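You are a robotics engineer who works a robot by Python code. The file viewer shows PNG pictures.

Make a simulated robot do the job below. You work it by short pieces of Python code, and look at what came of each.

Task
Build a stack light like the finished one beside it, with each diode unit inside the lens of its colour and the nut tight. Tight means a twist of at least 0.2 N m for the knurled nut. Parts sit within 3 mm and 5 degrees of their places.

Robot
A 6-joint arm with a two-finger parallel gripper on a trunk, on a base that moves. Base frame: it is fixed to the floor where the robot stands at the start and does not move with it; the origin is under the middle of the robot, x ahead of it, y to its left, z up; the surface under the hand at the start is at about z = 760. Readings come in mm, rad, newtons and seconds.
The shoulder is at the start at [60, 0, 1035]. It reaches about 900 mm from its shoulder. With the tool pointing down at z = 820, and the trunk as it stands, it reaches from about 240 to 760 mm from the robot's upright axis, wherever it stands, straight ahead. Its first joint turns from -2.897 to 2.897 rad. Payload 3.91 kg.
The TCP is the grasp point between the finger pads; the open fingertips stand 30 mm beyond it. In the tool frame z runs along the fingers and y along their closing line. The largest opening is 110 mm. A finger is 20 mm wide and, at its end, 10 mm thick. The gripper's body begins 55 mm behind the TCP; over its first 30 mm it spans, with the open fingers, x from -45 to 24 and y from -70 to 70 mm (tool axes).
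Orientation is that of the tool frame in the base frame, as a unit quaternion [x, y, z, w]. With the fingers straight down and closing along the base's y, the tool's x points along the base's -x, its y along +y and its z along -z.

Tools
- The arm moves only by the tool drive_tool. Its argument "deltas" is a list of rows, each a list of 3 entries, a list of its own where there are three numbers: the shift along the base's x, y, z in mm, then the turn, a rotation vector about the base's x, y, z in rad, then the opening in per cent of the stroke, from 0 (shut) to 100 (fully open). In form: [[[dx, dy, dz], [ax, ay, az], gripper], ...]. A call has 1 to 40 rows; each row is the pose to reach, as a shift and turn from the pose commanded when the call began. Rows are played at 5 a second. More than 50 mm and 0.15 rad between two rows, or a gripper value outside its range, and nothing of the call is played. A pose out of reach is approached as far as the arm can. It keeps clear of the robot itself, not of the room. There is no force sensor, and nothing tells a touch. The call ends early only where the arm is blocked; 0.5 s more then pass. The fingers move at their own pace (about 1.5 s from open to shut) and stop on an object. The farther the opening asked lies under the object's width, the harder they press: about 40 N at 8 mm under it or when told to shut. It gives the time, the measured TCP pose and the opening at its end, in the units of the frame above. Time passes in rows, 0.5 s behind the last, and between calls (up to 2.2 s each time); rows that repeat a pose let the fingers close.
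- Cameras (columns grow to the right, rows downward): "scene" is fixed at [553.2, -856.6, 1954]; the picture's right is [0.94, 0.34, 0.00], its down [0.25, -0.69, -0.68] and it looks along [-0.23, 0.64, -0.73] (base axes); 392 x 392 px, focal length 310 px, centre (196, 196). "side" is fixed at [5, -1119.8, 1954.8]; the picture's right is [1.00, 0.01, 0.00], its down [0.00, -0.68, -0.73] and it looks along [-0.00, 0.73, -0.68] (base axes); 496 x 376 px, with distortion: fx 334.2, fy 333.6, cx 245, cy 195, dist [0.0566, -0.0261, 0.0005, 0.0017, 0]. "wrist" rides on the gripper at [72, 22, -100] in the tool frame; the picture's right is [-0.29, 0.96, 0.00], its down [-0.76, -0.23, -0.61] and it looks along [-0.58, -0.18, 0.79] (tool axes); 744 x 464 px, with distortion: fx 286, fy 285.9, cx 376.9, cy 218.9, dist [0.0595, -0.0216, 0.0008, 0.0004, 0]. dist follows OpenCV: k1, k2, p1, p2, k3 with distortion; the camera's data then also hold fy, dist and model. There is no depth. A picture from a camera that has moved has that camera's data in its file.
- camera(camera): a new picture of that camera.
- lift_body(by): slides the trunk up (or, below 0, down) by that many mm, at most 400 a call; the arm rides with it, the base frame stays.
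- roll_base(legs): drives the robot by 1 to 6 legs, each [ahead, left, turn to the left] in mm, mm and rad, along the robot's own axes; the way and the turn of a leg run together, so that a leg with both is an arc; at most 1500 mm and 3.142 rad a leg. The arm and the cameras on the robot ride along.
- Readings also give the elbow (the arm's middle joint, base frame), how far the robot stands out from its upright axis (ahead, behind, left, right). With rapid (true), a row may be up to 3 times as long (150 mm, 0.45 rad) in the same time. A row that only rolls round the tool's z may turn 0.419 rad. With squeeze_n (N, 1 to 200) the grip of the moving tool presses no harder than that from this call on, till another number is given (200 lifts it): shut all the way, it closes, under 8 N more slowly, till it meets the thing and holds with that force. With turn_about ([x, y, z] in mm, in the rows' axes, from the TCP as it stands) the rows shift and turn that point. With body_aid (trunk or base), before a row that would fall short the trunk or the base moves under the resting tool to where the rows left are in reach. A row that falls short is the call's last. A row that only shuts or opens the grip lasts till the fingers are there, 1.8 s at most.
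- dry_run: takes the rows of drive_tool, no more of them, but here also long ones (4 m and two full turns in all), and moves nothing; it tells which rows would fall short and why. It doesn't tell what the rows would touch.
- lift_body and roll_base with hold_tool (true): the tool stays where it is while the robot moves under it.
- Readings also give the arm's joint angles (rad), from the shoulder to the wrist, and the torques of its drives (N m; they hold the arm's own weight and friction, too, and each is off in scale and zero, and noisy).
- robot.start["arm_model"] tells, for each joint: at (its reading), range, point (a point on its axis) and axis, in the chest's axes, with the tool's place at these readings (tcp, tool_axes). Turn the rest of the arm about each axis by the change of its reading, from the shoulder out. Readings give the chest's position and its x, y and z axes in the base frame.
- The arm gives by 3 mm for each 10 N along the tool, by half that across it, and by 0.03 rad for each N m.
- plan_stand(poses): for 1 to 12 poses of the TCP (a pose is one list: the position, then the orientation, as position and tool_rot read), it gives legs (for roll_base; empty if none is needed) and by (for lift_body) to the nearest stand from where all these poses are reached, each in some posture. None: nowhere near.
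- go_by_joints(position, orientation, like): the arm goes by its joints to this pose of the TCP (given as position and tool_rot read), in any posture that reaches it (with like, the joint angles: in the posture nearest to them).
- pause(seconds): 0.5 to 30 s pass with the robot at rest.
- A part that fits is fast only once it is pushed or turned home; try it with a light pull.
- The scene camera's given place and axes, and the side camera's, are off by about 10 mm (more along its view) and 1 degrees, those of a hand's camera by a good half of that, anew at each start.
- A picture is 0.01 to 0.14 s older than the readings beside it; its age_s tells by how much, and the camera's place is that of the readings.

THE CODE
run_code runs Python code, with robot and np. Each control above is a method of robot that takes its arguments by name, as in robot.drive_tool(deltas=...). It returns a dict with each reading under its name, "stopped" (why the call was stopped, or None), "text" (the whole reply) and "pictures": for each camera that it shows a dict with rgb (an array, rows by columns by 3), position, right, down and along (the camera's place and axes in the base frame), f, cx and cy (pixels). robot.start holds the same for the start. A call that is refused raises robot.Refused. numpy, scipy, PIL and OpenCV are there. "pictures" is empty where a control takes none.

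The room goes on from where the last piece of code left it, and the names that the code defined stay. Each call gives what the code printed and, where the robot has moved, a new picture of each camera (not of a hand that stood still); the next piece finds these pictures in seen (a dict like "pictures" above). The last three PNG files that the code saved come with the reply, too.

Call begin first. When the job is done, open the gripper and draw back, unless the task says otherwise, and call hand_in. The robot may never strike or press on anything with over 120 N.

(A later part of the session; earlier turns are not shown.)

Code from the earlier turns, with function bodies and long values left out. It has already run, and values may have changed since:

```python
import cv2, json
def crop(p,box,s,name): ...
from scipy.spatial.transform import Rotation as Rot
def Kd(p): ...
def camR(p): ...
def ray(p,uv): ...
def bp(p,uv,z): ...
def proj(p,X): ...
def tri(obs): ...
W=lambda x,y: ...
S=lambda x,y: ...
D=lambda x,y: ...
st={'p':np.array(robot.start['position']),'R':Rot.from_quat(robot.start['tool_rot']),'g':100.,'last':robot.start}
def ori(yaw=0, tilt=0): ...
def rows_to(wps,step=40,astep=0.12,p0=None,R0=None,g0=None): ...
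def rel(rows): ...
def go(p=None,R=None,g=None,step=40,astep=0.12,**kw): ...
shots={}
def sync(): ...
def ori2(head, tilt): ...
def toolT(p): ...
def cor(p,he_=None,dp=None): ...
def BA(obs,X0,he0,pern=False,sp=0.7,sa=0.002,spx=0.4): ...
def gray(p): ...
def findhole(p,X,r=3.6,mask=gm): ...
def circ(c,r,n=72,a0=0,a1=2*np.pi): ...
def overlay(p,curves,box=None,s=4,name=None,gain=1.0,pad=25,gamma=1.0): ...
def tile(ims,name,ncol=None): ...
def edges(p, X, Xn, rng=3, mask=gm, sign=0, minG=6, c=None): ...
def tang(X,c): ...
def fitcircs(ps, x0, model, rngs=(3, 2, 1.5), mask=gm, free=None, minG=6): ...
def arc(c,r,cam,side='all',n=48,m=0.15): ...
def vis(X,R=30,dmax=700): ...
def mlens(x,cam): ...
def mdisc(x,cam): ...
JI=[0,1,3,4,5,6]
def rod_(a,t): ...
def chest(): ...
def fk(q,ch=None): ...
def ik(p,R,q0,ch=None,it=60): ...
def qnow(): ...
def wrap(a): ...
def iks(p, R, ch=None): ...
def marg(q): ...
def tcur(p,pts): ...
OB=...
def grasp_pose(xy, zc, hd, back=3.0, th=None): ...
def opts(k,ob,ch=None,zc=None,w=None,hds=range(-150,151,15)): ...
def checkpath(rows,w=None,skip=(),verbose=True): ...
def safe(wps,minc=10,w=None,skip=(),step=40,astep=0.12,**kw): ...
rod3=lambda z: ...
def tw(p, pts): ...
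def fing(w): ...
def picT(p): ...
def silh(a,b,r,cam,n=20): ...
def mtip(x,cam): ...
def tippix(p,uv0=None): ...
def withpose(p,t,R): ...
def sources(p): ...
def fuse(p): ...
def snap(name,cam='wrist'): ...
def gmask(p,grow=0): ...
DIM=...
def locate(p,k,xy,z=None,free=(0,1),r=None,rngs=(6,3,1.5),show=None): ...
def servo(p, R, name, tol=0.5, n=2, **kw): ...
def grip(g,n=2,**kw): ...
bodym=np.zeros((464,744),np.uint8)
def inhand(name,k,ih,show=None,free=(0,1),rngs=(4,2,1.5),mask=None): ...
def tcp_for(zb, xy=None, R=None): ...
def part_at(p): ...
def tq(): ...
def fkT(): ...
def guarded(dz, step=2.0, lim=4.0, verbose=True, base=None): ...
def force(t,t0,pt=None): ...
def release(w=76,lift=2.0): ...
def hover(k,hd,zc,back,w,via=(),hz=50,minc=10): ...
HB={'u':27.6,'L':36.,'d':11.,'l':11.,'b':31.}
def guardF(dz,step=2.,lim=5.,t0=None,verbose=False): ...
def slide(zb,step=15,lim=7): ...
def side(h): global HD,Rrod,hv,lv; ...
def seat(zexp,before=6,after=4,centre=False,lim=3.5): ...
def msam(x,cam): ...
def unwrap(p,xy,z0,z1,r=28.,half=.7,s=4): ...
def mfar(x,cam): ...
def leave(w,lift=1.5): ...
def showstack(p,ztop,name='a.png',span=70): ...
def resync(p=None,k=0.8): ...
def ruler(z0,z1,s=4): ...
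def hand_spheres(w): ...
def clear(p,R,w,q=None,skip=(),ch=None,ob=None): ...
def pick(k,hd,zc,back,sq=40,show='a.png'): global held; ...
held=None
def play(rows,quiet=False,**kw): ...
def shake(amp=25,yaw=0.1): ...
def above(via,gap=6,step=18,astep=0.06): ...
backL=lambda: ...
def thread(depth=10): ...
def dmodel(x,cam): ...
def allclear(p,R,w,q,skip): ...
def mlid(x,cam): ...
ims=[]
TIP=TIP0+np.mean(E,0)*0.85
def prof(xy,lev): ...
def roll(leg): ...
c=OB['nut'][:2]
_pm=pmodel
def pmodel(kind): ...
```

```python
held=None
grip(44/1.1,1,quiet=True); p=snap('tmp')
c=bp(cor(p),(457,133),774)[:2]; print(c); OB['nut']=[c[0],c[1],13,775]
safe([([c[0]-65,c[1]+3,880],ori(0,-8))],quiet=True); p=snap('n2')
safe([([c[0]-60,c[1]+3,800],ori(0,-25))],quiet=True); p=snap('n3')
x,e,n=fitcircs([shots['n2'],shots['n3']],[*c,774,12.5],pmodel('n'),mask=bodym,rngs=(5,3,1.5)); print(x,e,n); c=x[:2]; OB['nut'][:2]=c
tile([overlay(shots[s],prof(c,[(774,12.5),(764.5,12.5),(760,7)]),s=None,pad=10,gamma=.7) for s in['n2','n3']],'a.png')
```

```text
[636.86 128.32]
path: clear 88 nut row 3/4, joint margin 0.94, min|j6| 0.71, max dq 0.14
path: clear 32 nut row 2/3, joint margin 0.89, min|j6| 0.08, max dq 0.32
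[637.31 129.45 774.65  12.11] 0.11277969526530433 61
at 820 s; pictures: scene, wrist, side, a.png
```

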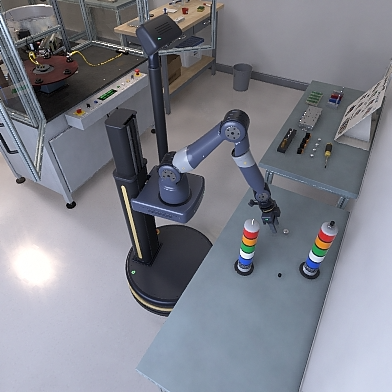

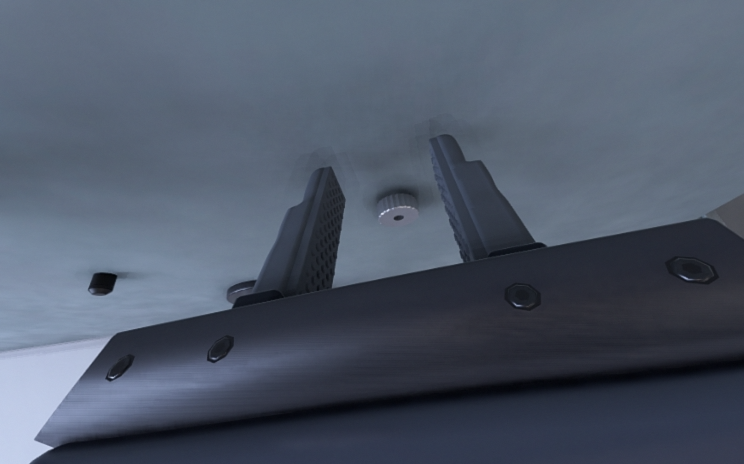

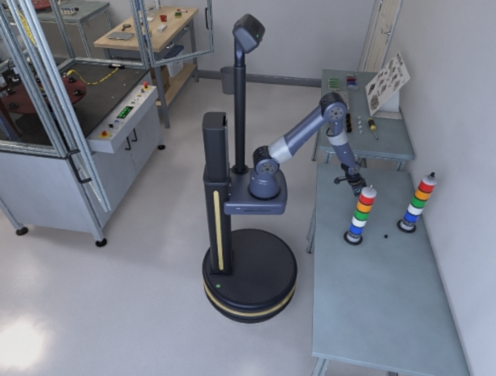

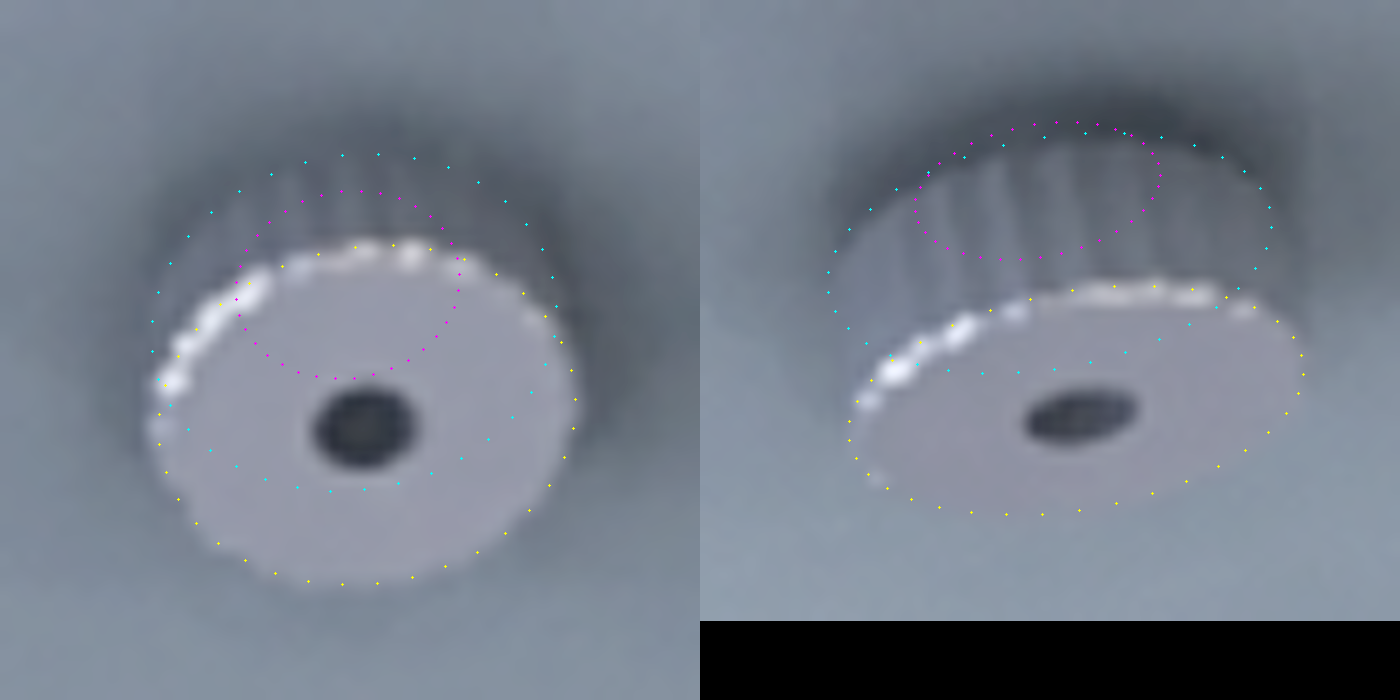

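```python
safe([([c[0]-65,c[1]+3,880],ori(0,-8))],quiet=True,step=15,astep=.05)
x=hover('nut',180,761.5,-10,44)
pick('nut',180,761.5,-10,sq=200)
def chk(tag='chk'):
    w=st['last']['gripper_width']
    if abs(w-held['w'])>1.2: raise RuntimeError('lost %.1f'%w)
    ih=inhand(tag,held['k'],held['ih'],free=held['fr'],mask=bodym)
    if np.linalg.norm(ih-held['ih'])>0.6: raise RuntimeError('shifted')
go(st['p']-[0,0,15],quiet=True); p0=st['p'].copy()
safe([(p0+[0,110,0],),(p0+[-80,110,0],),(p0+[-40,0,0],)],w=26,step=20,quiet=True,minc=3); chk()
for dz in(25,25,25,25,40,40,60):
    go(st['p']+[0,0,dz],step=12,quiet=True); chk()
```

```text
path: clear 37 nut row 0/6, joint margin 0.92, min|j6| 0.19, max dq 0.16
path: clear 37 nut row 3/4, joint margin 0.94, min|j6| 0.88, max dq 0.20
nut fit [638.43 129.86 774.    12.7 ] res 0.22 n 36 hole [638.78 129.77 773.2 ]
nut fit [638.43 129.85 774.    12.7 ] res 0.22 n 36 hole [638.79 129.75 773.2 ]
path: clear 94 table row 5/6, joint margin 0.98, min|j6| 0.88, max dq 0.02
821.3:(0,0,-0.3) 814.3:(0,0,-0.6) 807.3:(-0,-0,0.3) 800.3:(0,-0,0.0) 793.3:(0,0,-0.5)
nut fit [638.87 129.3  774.    12.7 ] res 0.30 n 36 hole [639.56 129.11 773.2 ]
 to go [-0.53  0.01 -2.67] [ 0.8  -2.75 -2.17]
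nut fit [638.84 129.45 774.    12.7 ] res 0.35 n 36 hole [639.52 129.26 773.2 ]
 to go [-0.56 -0.01  0.23] [ 0.14 -1.05 -1.37]
 width 24.5 F [ 0.25 -0.   -0.88]
nut fit [638.29 130.35 774.    12.7 ] res 0.27 n 33 hole [639.07 130.14 773.2 ]
 in tool [ 0.46  0.25 16.3 ]
nut_l in tool [ 0.44  0.24 16.3 ] res 0.30 n 35 w 24.5 world [638.45 130.29 780.97]
nut_l in tool [ 0.44  0.26 16.3 ] res 0.30 n 36 w 24.5 world [639.9 130.4 805.1]
path: clear 109 table row 0/16, joint margin 0.98, min|j6| 0.76, max dq 0.09
chk in tool [ 0.46  0.29 16.3 ] res 0.32 n 34 w 24.5 world [599.15 128.96 790.89]
chk in tool [ 0.47  0.28 16.3 ] res 0.30 n 36 w 24.5 world [597.32 129.56 814.64]
chk in tool [ 0.45  0.28 16.3 ] res 0.35 n 36 w 24.5 world [598.24 129.53 841.89]
chk in tool [ 0.44  0.28 16.3 ] res 0.33 n 36 w 24.5 world [599.51 130.37 865.66]
chk in tool [ 0.46  0.27 16.3 ] res 0.31 n 36 w 24.5 world [598.88 129.46 889.84]
chk in tool [ 0.47  0.27 16.3 ] res 0.40 n 34 w 24.5 world [597.98 129.8  930.14]
chk in tool [ 0.46  0.26 16.3 ] res 0.38 n 35 w 24.5 world [597.36 130.39 970.19]
chk in tool [ 0.48  0.27 16.3 ] res 0.41 n 36 w 24.5 world [ 599.51  130.4  1027.69]
at 844 s; pictures: scene, wrist, side, b.png, a.png
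```

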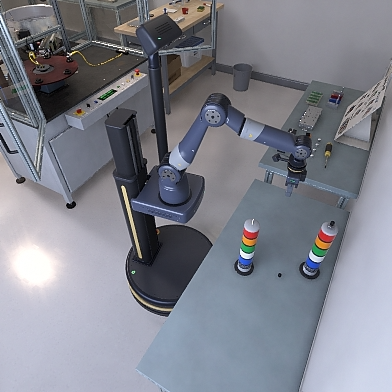

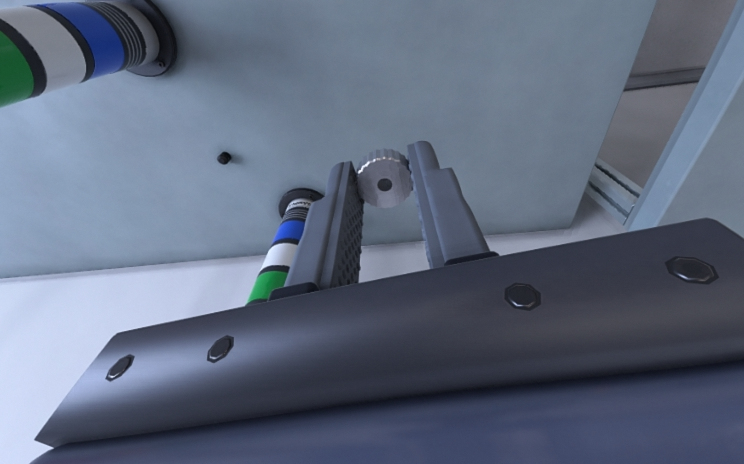

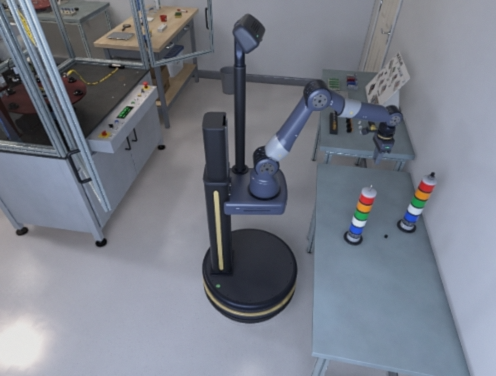

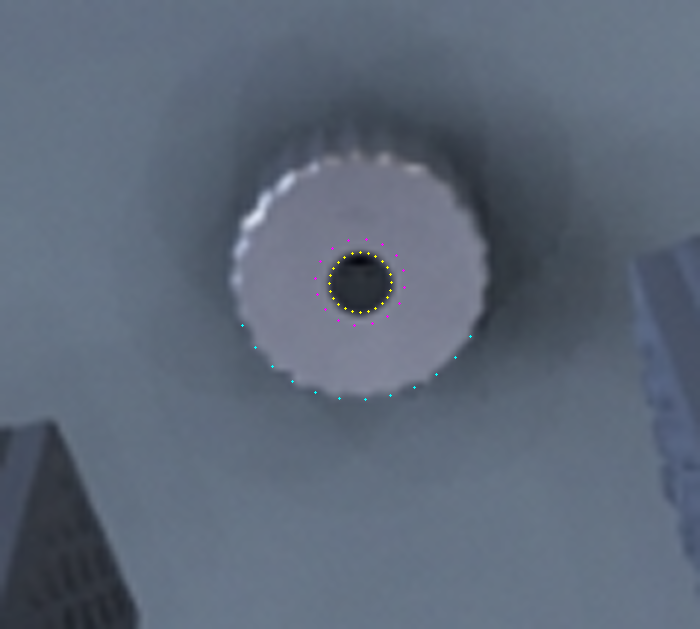

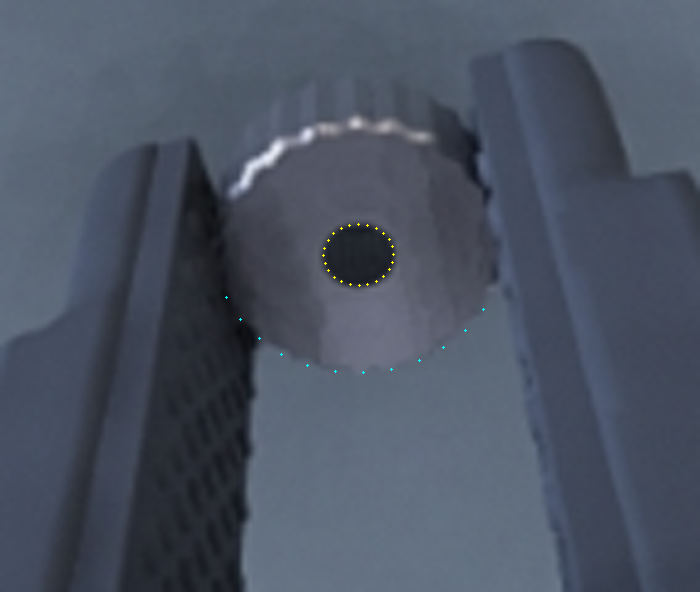

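```python
for w in [([590,100,1140],),(tcp_for(TIP[2]+22)+[20,0,0],),(tcp_for(TIP[2]+6)+[20,0,0],)]:
    safe([w],w=26,step=14,quiet=True); chk()
ims=[]
for i,d in enumerate([[0,0,0],[0,3,3],[-2,-3,8]]):
    go(st['p']+d,quiet=True); p=snap('tipW%d'%i); ims.append(overlay(p,[circ(TIP,2.3,12)],s=None,pad=14)); print(ims[-1].shape)
tile([cv2.resize(i,None,fx=.7,fy=.7) for i in ims],'a.png')
```

```text
path: clear 126 sample row 0/8, joint margin 0.40, min|j6| 1.39, max dq 0.03
chk in tool [ 0.46  0.28 16.3 ] res 0.29 n 36 w 24.5 world [ 588.73  100.32 1123.28]
path: clear 23 rod row 15/17, joint margin 0.41, min|j6| 1.56, max dq 0.03
chk in tool [ 0.47  0.27 16.3 ] res 0.40 n 36 w 24.5 world [ 515.99 -116.91 1117.81]
path: clear 14 rod row 1/2, joint margin 0.47, min|j6| 1.52, max dq 0.03
chk in tool [ 0.48  0.27 16.3 ] res 0.41 n 36 w 24.5 world [ 517.02 -115.21 1102.32]
(700, 700, 3)
(700, 700, 3)
(700, 700, 3)
at 852 s; pictures: scene, wrist, side, a.png
```

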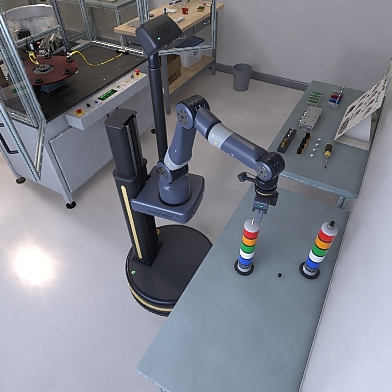

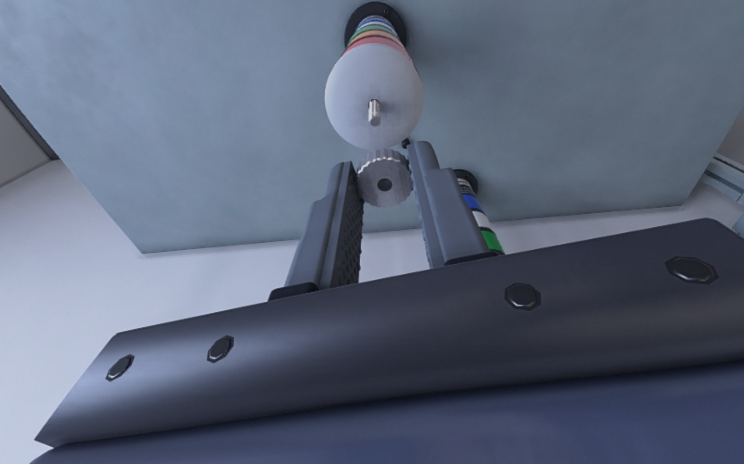

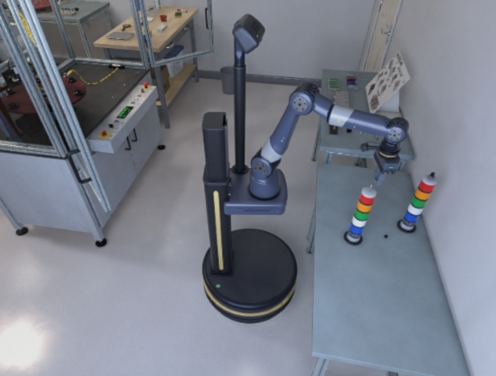

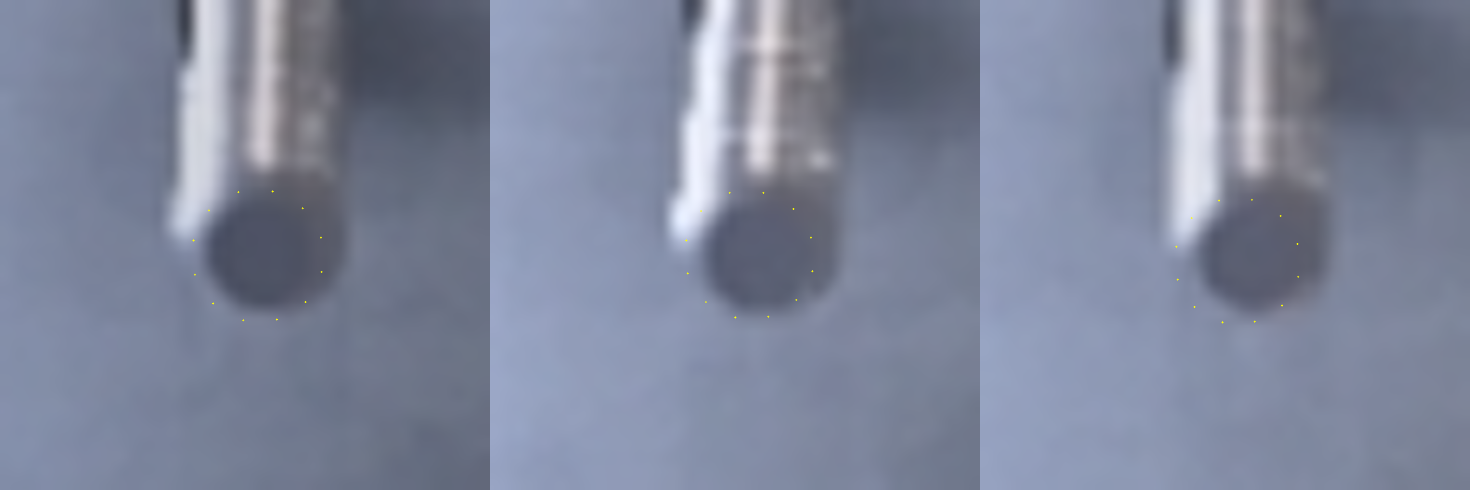

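```python
TIP=TIP+[0,0.35,0]; rodxy=TIP[:2].copy()
above([])
t_free=np.mean([ (robot.pause(seconds=0.5)['joint torques']) for _ in range(3)],0)[JI]
ok=guardF(14,1.0,4)
chk('n_t'); print(part_at(shots['n_t'])-TIP)
```

```text
path: clear 12 rod row 3/4, joint margin 0.41, min|j6| 1.51, max dq 0.06
nut_a in tool [ 0.47  0.26 16.3 ] res 0.42 n 36 w 24.5 world [ 497.41 -114.99 1105.31]
 off [0.44 0.41 9.3 ] [-1.5   1.52 -1.96]
 off [ 0.33 -1.01  7.82] [-1.29  1.5  -1.6 ]
 off [-0.13 -0.9   6.92]
1117.5:(-0,-0,-1.1) 1116.5:(0,0,0.2) 1115.5:(0,-0,-1.0) 1114.5:(0,-0,0.0) 1113.5:(0,-0,-0.4) 1112.5:(0,0,0.3) 1111.5:(0,-0,0.1) 1110.5:(-0,1,0.4) 1109.5:(-0,0,-0.1) 1108.5:(0,1,0.4) 1107.5:(1,1,-0.1) 1106.5:(0,-0,-0.6) 1105.5:(-0,-0,-0.4) 1104.5:(0,-0,-0.3)
n_t in tool [ 0.49  0.28 16.3 ] res 0.40 n 36 w 24.5 world [ 495.91 -116.11 1087.9 ]
[-1.06 -0.72 -8.11]
at 864 s; pictures: scene, wrist, side
```

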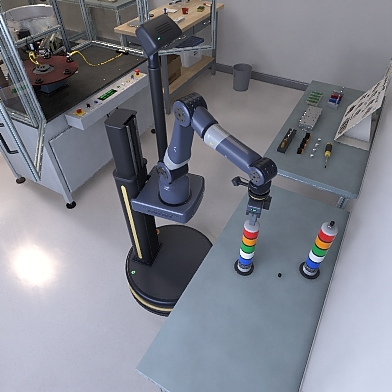

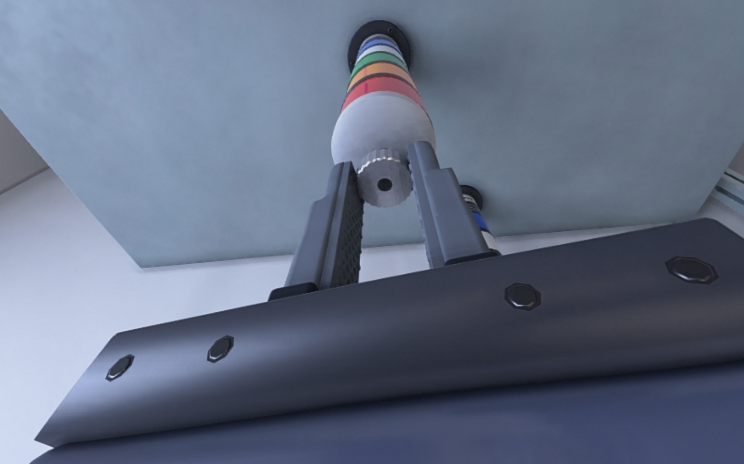

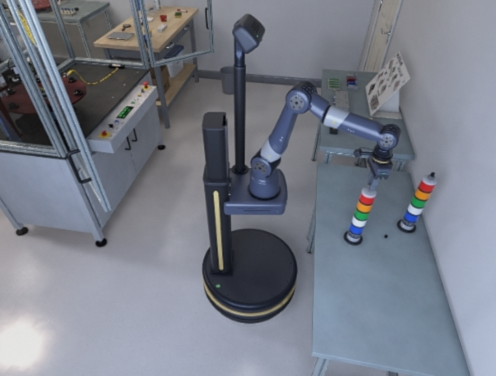

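```python
ok=guardF(16,1.0,4,t0=t_free)
chk('n_t'); print(part_at(shots['n_t'])-TIP,part_at(shots['n_t']))
overlay(shots['n_t'],[[0,0,0]],box=(320,100,460,230),s=5,name='a.png');
```

```text
1103.5:(1,1,0.9) 1102.5:(1,1,0.7) 1101.5:(-0,0,0.2) 1100.5:(0,0,0.7) 1099.5:(0,0,-0.1) 1098.5:(0,1,0.4) 1097.5:(-1,-2,-0.9) 1096.5:(-1,-1,-0.7) 1095.5:(-1,-1,-0.4) 1094.5:(-1,-0,0.3) 1093.5:(-0,0,0.1) 1092.5:(0,-0,-0.2) 1091.5:(-0,0,0.2) 1090.5:(1,1,0.2) 1089.5:(1,1,-1.1) 1088.5:(1,1,1.9)
n_t in tool [ 0.64  0.43 16.3 ] res 0.44 n 36 w 24.5 world [ 496.36 -115.04 1072.81]
[ -0.45   0.21 -23.2 ] [ 496.59 -115.17 1058.81]
at 871 s; pictures: scene, wrist, side, a.png
```

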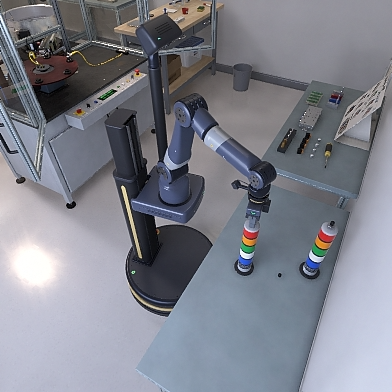

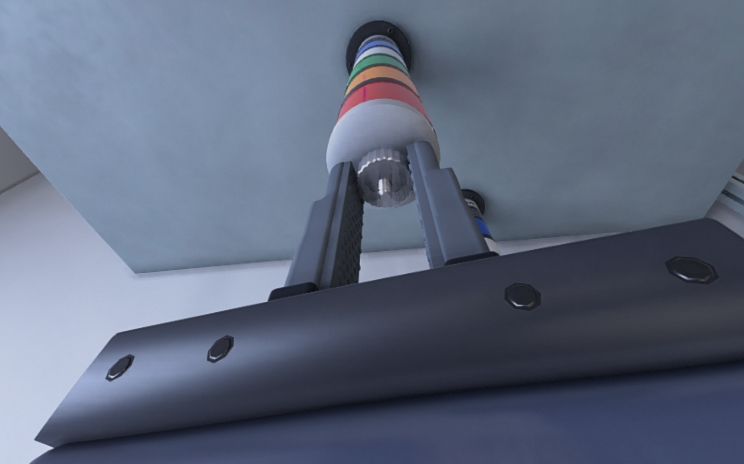

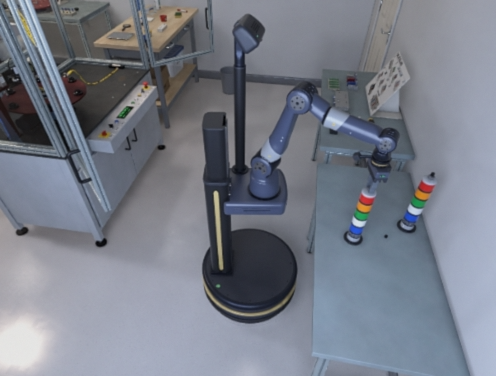

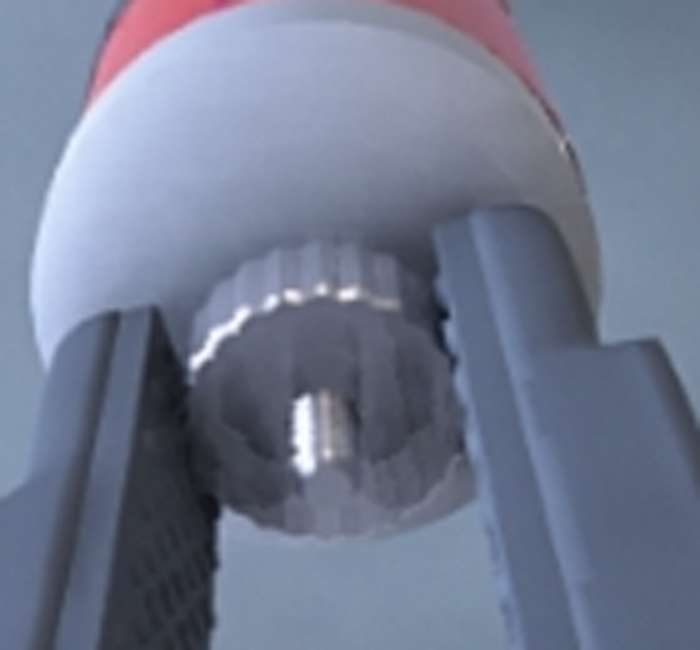

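```python
def tqavg(n=3):
    T=[]
    for _ in range(n):
        r=robot.pause(seconds=0.5); st['last']=r; T.append(r['joint torques'])
    return np.mean(T,0)[JI]
ok=guardF(3,1.0,5,t0=t_free); p=snap('n_p'); print(part_at(p),force(tqavg(),t_free))
release(40,2.0)
p=snap('n_r'); 
def nutfit(p,z0,show=None):
    def m(x,cam): return [arc(x[:3],12.4,cam,'near',30,m=0.25)]
    o=overlay(p,prof(AX,[(z0,12.4),(z0-9.5,12.4)])+[circ([*AX,TIP[2]],2.3,12),circ([*AX,1052],27.8,48)],s=None,pad=10,name=show)
    return o
AX=np.array([496.7,-115.5])
nutfit(p,1072.5,'a.png'); print(p['T'],st['p'])
```

```text
1087.5:(1,2,4.2) 1086.5:(1,2,6.0) CONTACT
[ 496.52 -115.18 1058.62] [1.08 1.84 5.16]
open 40.5
[ 496.7  -116.53 1087.33] [ 496.99 -115.42 1088.5 ]
at 875 s; pictures: scene, wrist, side, a.png
```

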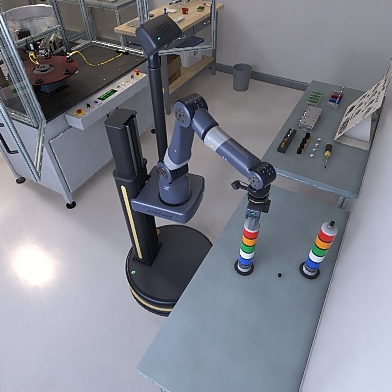

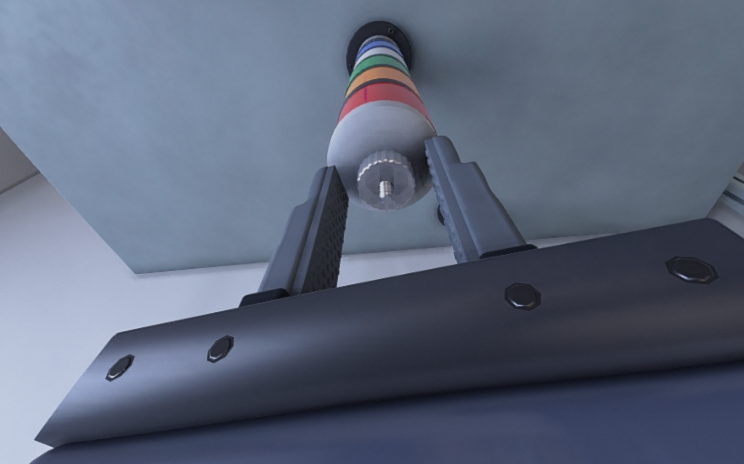

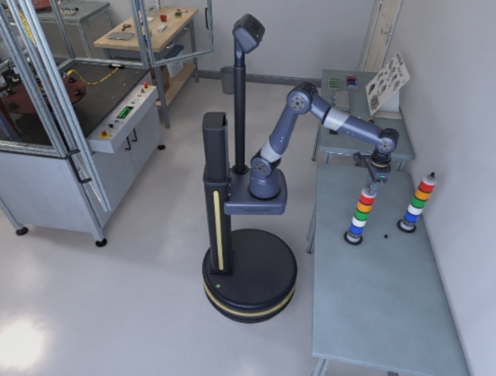

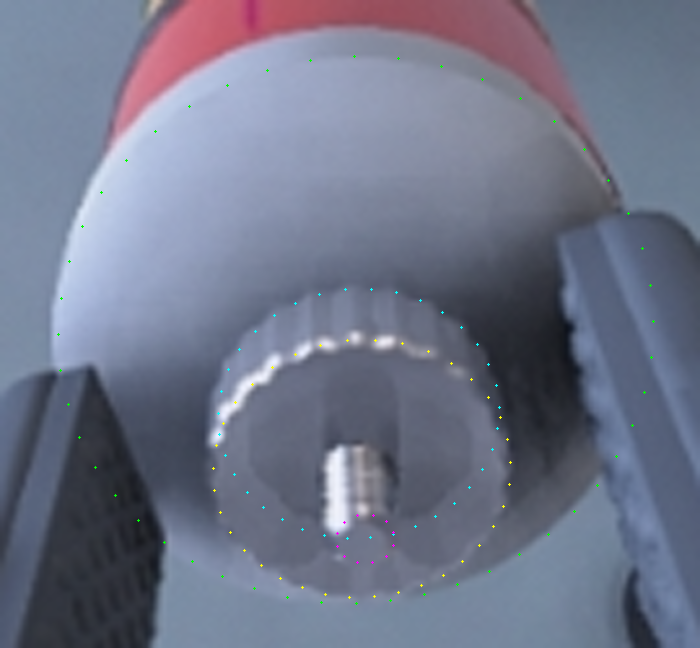

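```python
yawst=dict(a=0.)
def rot_rows(dyaw,dz=0.,astep=0.14,g=None):
    n=int(np.ceil(abs(dyaw)/astep)); return [(st['p']+[0,0,dz*i/n],Rot.from_rotvec([0,0,dyaw*i/n])*st['R'],st['g'] if g is None else g) for i in range(1,n+1)]
def windback():
    d=qnow()[5]+2.85
    rows=rot_rows(d); 
    if checkpath(rows,40,skip=('stack','rod'),verbose=False)<10: raise RuntimeError('close')
    play(rows,quiet=True)
def centre(zT):
    for i in range(2):
        p=snap('tmp'); e=np.array([*AX,zT])-p['T']; tl=np.cross(p['R'].apply([0,0,1]),[0,0,-1])
        go(st['p']+e*(0.75 if i==0 else .4),Rot.from_rotvec(tl*.4)*st['R'],quiet=True)
    print(' centre',e,tl*1000)
def stroke(seg=0.7,lim=0.15,pitch=1.0,base=0.04):
    log=[]
    while qnow()[5]<2.8:
        d=min(seg,2.88-qnow()[5]); play(rot_rows(-d,-pitch*d/(2*np.pi)),quiet=True,check=False); t=tq()
        log.append('%.2f:%.2f(Fz %.0f)'%(qnow()[5],t[5]-base,force(t,t_free)[2]))
        if abs(t[5]-base)>lim and abs(tqavg(2)[5]-base)>lim: print(' '.join(log),'RESISTS'); return False
    print(' '.join(log)); return True
go(st['p']+[0,0,3],quiet=True)
windback(); centre(1090.8); print(t_free,tqavg())
grip(0,1,squeeze_n=15); st['last']=robot.pause(seconds=0.8); print(st['last']['gripper_width'],tq())
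go(st['p']-[0,0,0.7],quiet=True)
stroke()
p=snap('n_s1'); print(p['T'])
nutfit(p,1071.5,'a.png');
```

```text
centre [1.28 0.1  0.69] [ 2.07 -3.71  0.  ]
[  0.29 -18.22  -5.28  -0.01   0.01   0.03] [  0.36 -17.97  -5.1   -0.04  -0.01   0.03]
pos [497.4, -115.5, 1092.4] err [ 0.17 -0.36  1.49] aerr [-0.81  0.83 -3.59] w 25.1 q [ 0.5   0.45  1.27  0.    1.42 -2.84] tq [  1.08 -19.15  -5.4   -0.4    0.03  -0.01]
25.1 [  0.92 -18.87  -5.44  -0.57   0.01   0.03]
-2.15:-0.05(Fz 1) -1.45:-0.03(Fz 2) -0.75:0.03(Fz 3) -0.04:-0.06(Fz 2) 0.66:0.00(Fz 1) 1.36:-0.05(Fz 1) 2.06:-0.04(Fz -1) 2.75:0.06(Fz 1) 2.88:0.04(Fz 1)
[ 496.97 -115.6  1090.23]
at 898 s; pictures: scene, wrist, side, a.png
```

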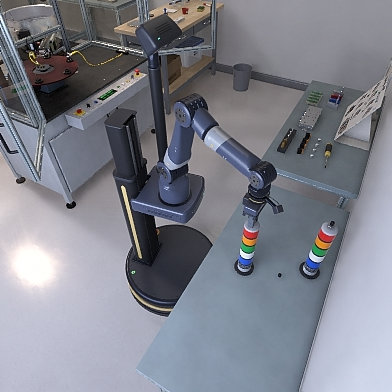

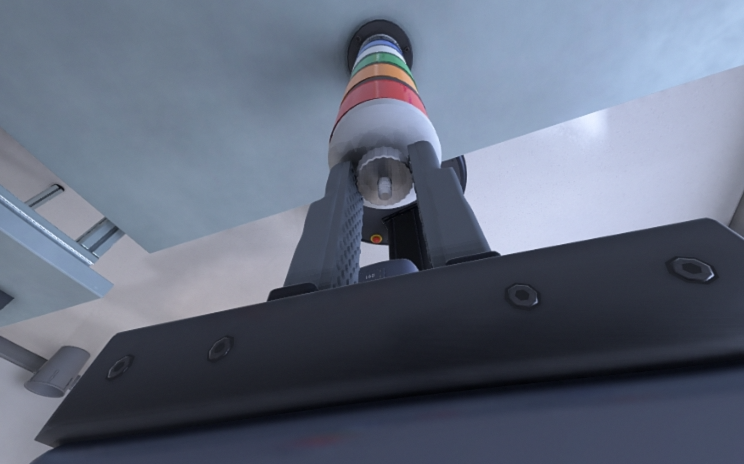

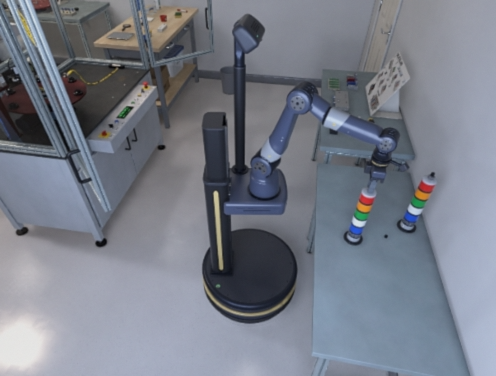

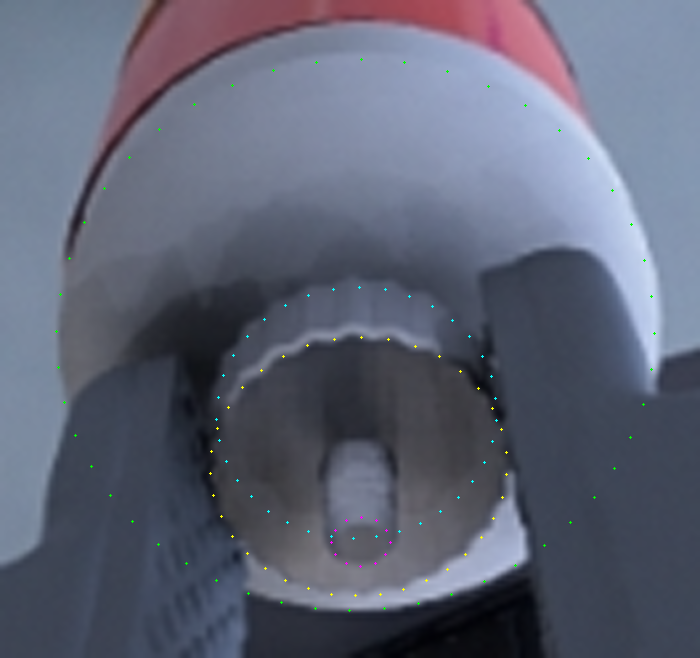

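```python
t0=tqavg(2); go(st['p']+[0,0,2],quiet=True); print('pull',force(tqavg(2),t0)); go(st['p']-[0,0,2],quiet=True)
zT=1089.8
def cycle(sq=15,**kw):
    global zT
    grip(40/1.1,1,quiet=True); windback(); centre(zT)
    grip(0,1,squeeze_n=sq,quiet=True); st['last']=robot.pause(seconds=0.8); print(' w',st['last']['gripper_width'])
    go(st['p']-[0,0,0.5],quiet=True)
    ok=stroke(**kw); zT-=0.9
    return ok
ims=[]
for i in range(2):
    ok=cycle(); p=snap('n_s%d'%(i+2)); ims.append(nutfit(p,1070))
    if not ok: break
tile(ims,'a.png')
```

```text
pull [-0.27  0.21 -4.37]
 centre [0.01 0.53 0.51] [-0.61 -2.43 -0.  ]
 w 24.9
-2.15:0.05(Fz 4) -1.45:0.05(Fz 4) -0.74:0.02(Fz 2) -0.05:0.03(Fz 3) 0.65:0.06(Fz 3) 1.35:-0.10(Fz 1) 2.05:0.07(Fz 3) 2.75:0.04(Fz 2) 2.88:-0.07(Fz 2)
 centre [-0.03 -0.13 -1.21] [-0.9  -2.33 -0.  ]
 w 25.4
-2.15:0.04(Fz 1) -1.44:-0.01(Fz 0) -0.75:0.00(Fz 1) -0.05:0.07(Fz 1) 0.65:0.04(Fz 0) 1.35:0.07(Fz 1) 2.05:0.03(Fz 2) 2.75:0.06(Fz 2) 2.88:0.04(Fz 2)
at 954 s; pictures: scene, wrist, side, a.png
```

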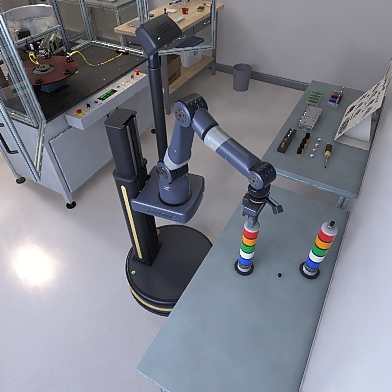

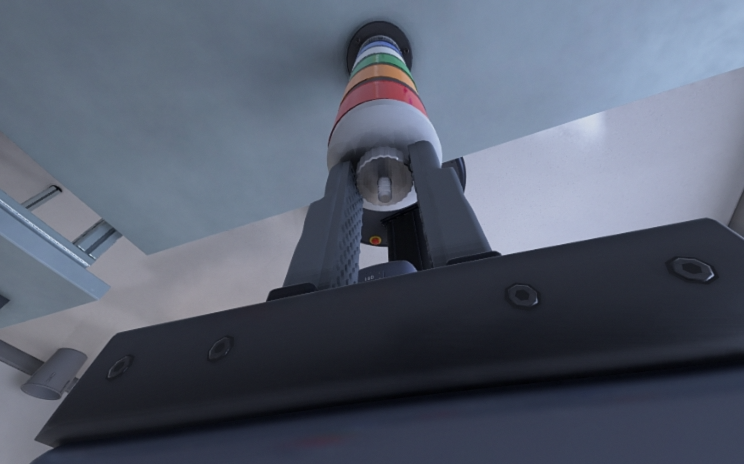

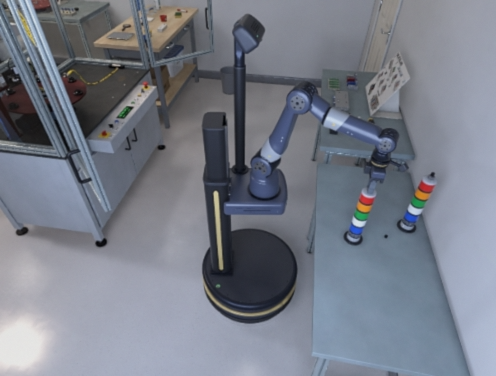

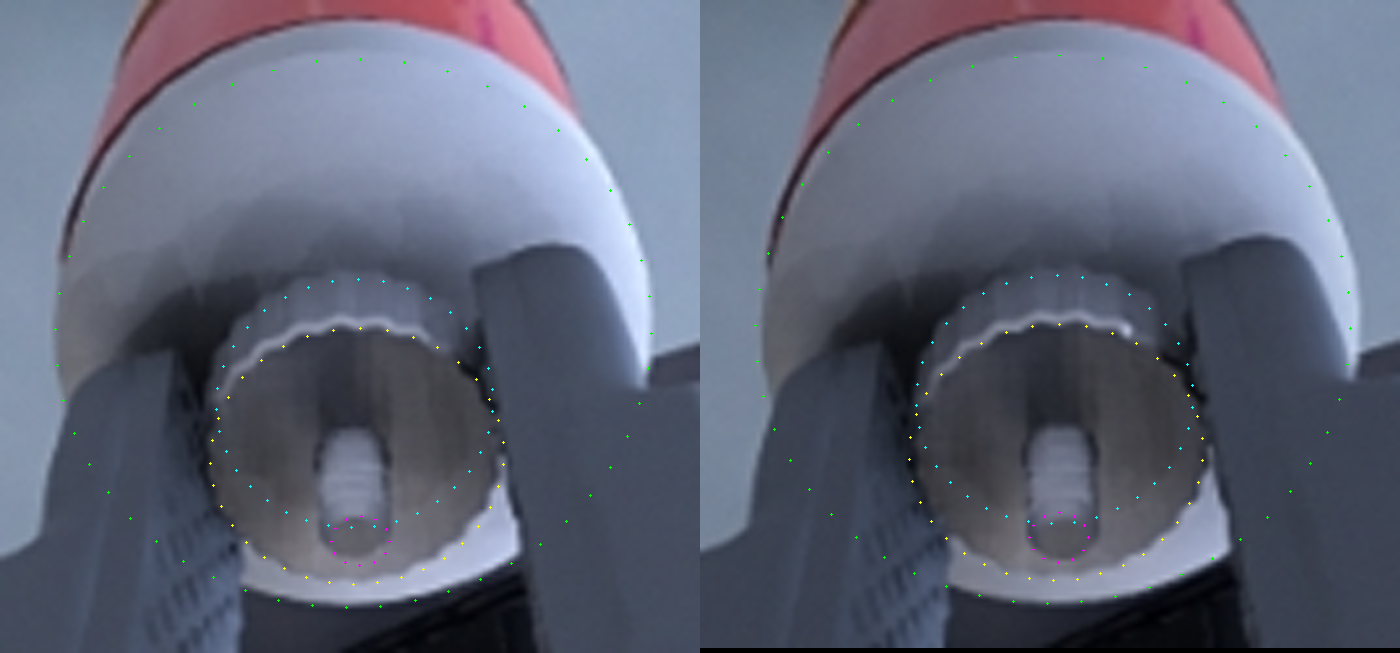

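```python
seq=[]
def stroke(seg=0.7,lim=0.15,pitch=1.0,base=0.04):
    log=[]
    while qnow()[5]<2.8:
        d=min(seg,2.88-qnow()[5]); play(rot_rows(-d,-pitch*d/(2*np.pi)),quiet=True,check=False); t=tq(); seq.append(snap('tmp'))
        log.append('%.2f:%.2f(Fz %.0f)'%(qnow()[5],t[5]-base,force(t,t_free)[2]))
        if abs(t[5]-base)>lim and abs(tqavg(2)[5]-base)>lim: print(' '.join(log),'RESISTS'); return False
    print(' '.join(log)); return True
ok=cycle(seg=0.65)
tile([overlay(p,[[0,0,0]],box=(350,140,420,210),s=5.4,gamma=.8) for p in seq[:12]],'a.png',4)
```

```text
centre [0.53 0.13 0.23] [-0.92 -1.15 -0.  ]
 w 24.9
-2.20:0.03(Fz 2) -1.54:0.02(Fz 1) -0.90:0.05(Fz 1) -0.24:0.03(Fz 1) 0.41:0.03(Fz 1) 1.05:0.04(Fz 1) 1.70:0.02(Fz 1) 2.35:0.12(Fz 1) 2.88:0.10(Fz 2)
at 980 s; pictures: scene, wrist, side, a.png
```

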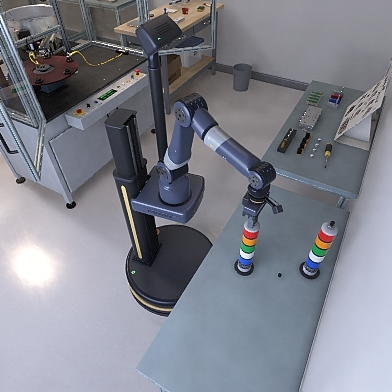

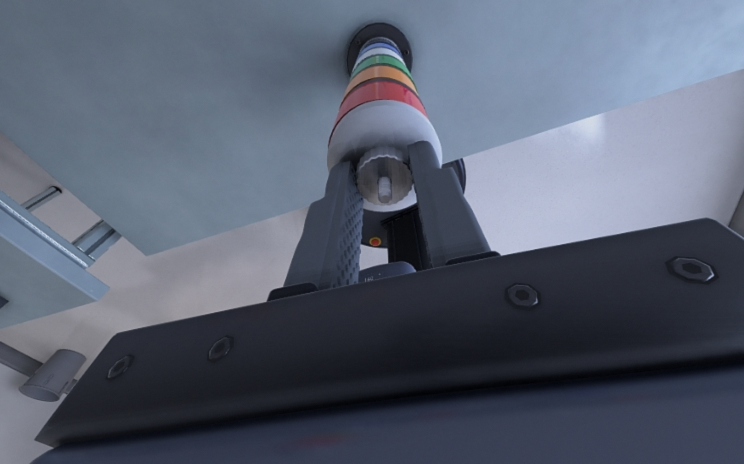

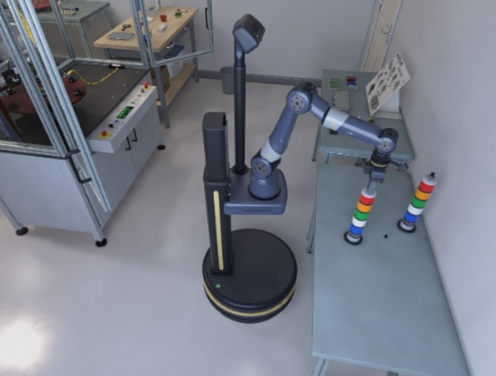

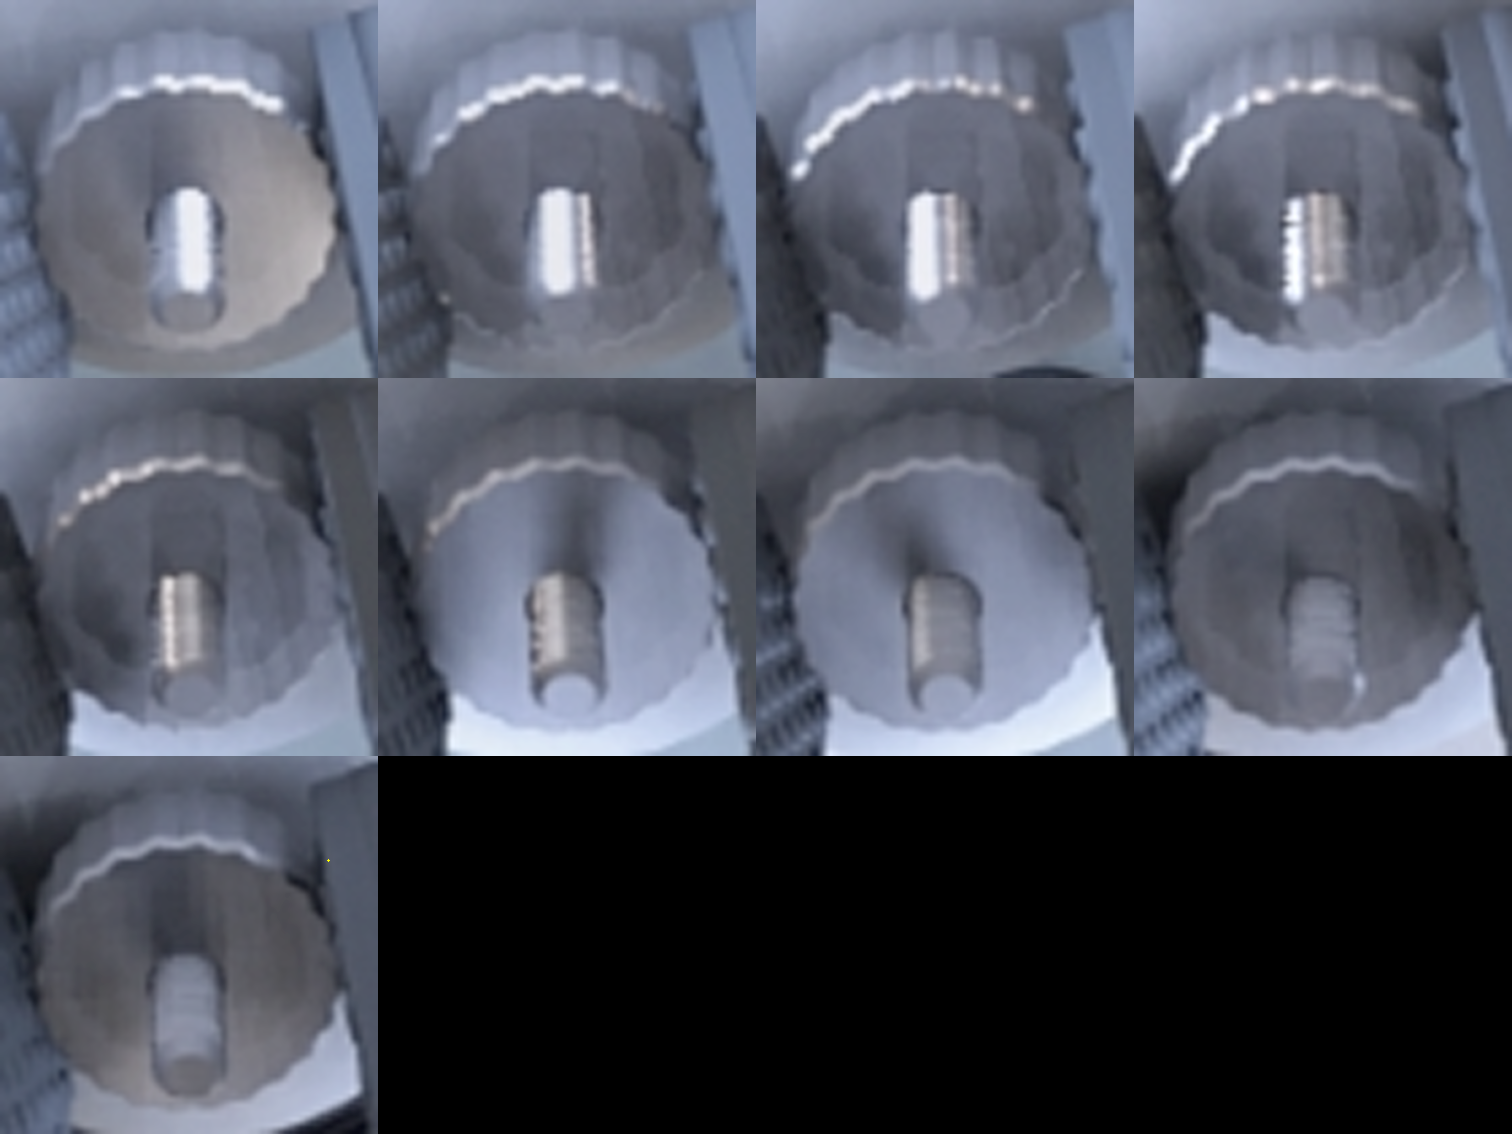

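```python
print('held now',tqavg(4)[5])
grip(40/1.1,1,quiet=True); windback(); centre(zT+0.3)
b7=tqavg(8)[5]; print('base',b7)
grip(0,1,squeeze_n=22,quiet=True); st['last']=robot.pause(seconds=0.8); print(' w',st['last']['gripper_width'],tqavg(4)[5]-b7)
seq=[]
for i in range(20):
    play(rot_rows(-0.12,-0.02),quiet=True,check=False); t1=tq()[5]-b7; t=tqavg(3); seq.append(snap('tmp'))
    print('%.2f first %.2f avg %.2f Fz %.1f w %.1f'%(qnow()[5],t1,t[5]-b7,force(t,t_free)[2],st['last']['gripper_width']))
    if t[5]-b7>0.33: break
tile([overlay(p,[[0,0,0]],box=(350,140,420,180),s=5.4,gamma=.8) for p in seq],'a.png',4)
```

```text
held now 0.07
 centre [ 1.09 -1.02  0.3 ] [-1.43  0.2   0.  ]
base 0.03875000000000001
 w 24.9 0.013749999999999998
-2.73 first 0.10 avg 0.02 Fz 1.8 w 24.9
-2.61 first 0.10 avg 0.04 Fz 1.7 w 24.9
-2.49 first 0.12 avg 0.05 Fz 1.6 w 24.9
-2.37 first 0.12 avg 0.05 Fz 1.5 w 24.9
-2.25 first 0.14 avg 0.06 Fz 1.6 w 24.9
-2.13 first 0.11 avg 0.05 Fz 1.4 w 24.9
-2.01 first 0.11 avg 0.03 Fz 1.7 w 24.9
-1.90 first 0.11 avg 0.06 Fz 1.5 w 24.9
-1.77 first 0.15 avg 0.05 Fz 1.7 w 24.9
-1.65 first 0.14 avg 0.04 Fz 1.7 w 24.9
-1.53 first 0.13 avg 0.03 Fz 1.7 w 24.9
-1.41 first 0.14 avg 0.05 Fz 1.6 w 24.9
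-1.29 first 0.18 avg 0.05 Fz 1.6 w 24.9
-1.17 first 0.15 avg 0.03 Fz 1.6 w 24.9
-1.05 first 0.15 avg 0.05 Fz 1.7 w 24.9
-0.93 first 0.17 avg 0.05 Fz -1.2 w 24.9
-0.81 first 0.18 avg 0.06 Fz -0.9 w 24.9
-0.69 first 0.17 avg 0.04 Fz -1.1 w 24.9
-0.57 first 0.16 avg 0.07 Fz 1.7 w 24.9
-0.45 first 0.16 avg 0.08 Fz 1.5 w 24.9
at 1042 s; pictures: scene, wrist, side, a.png
```

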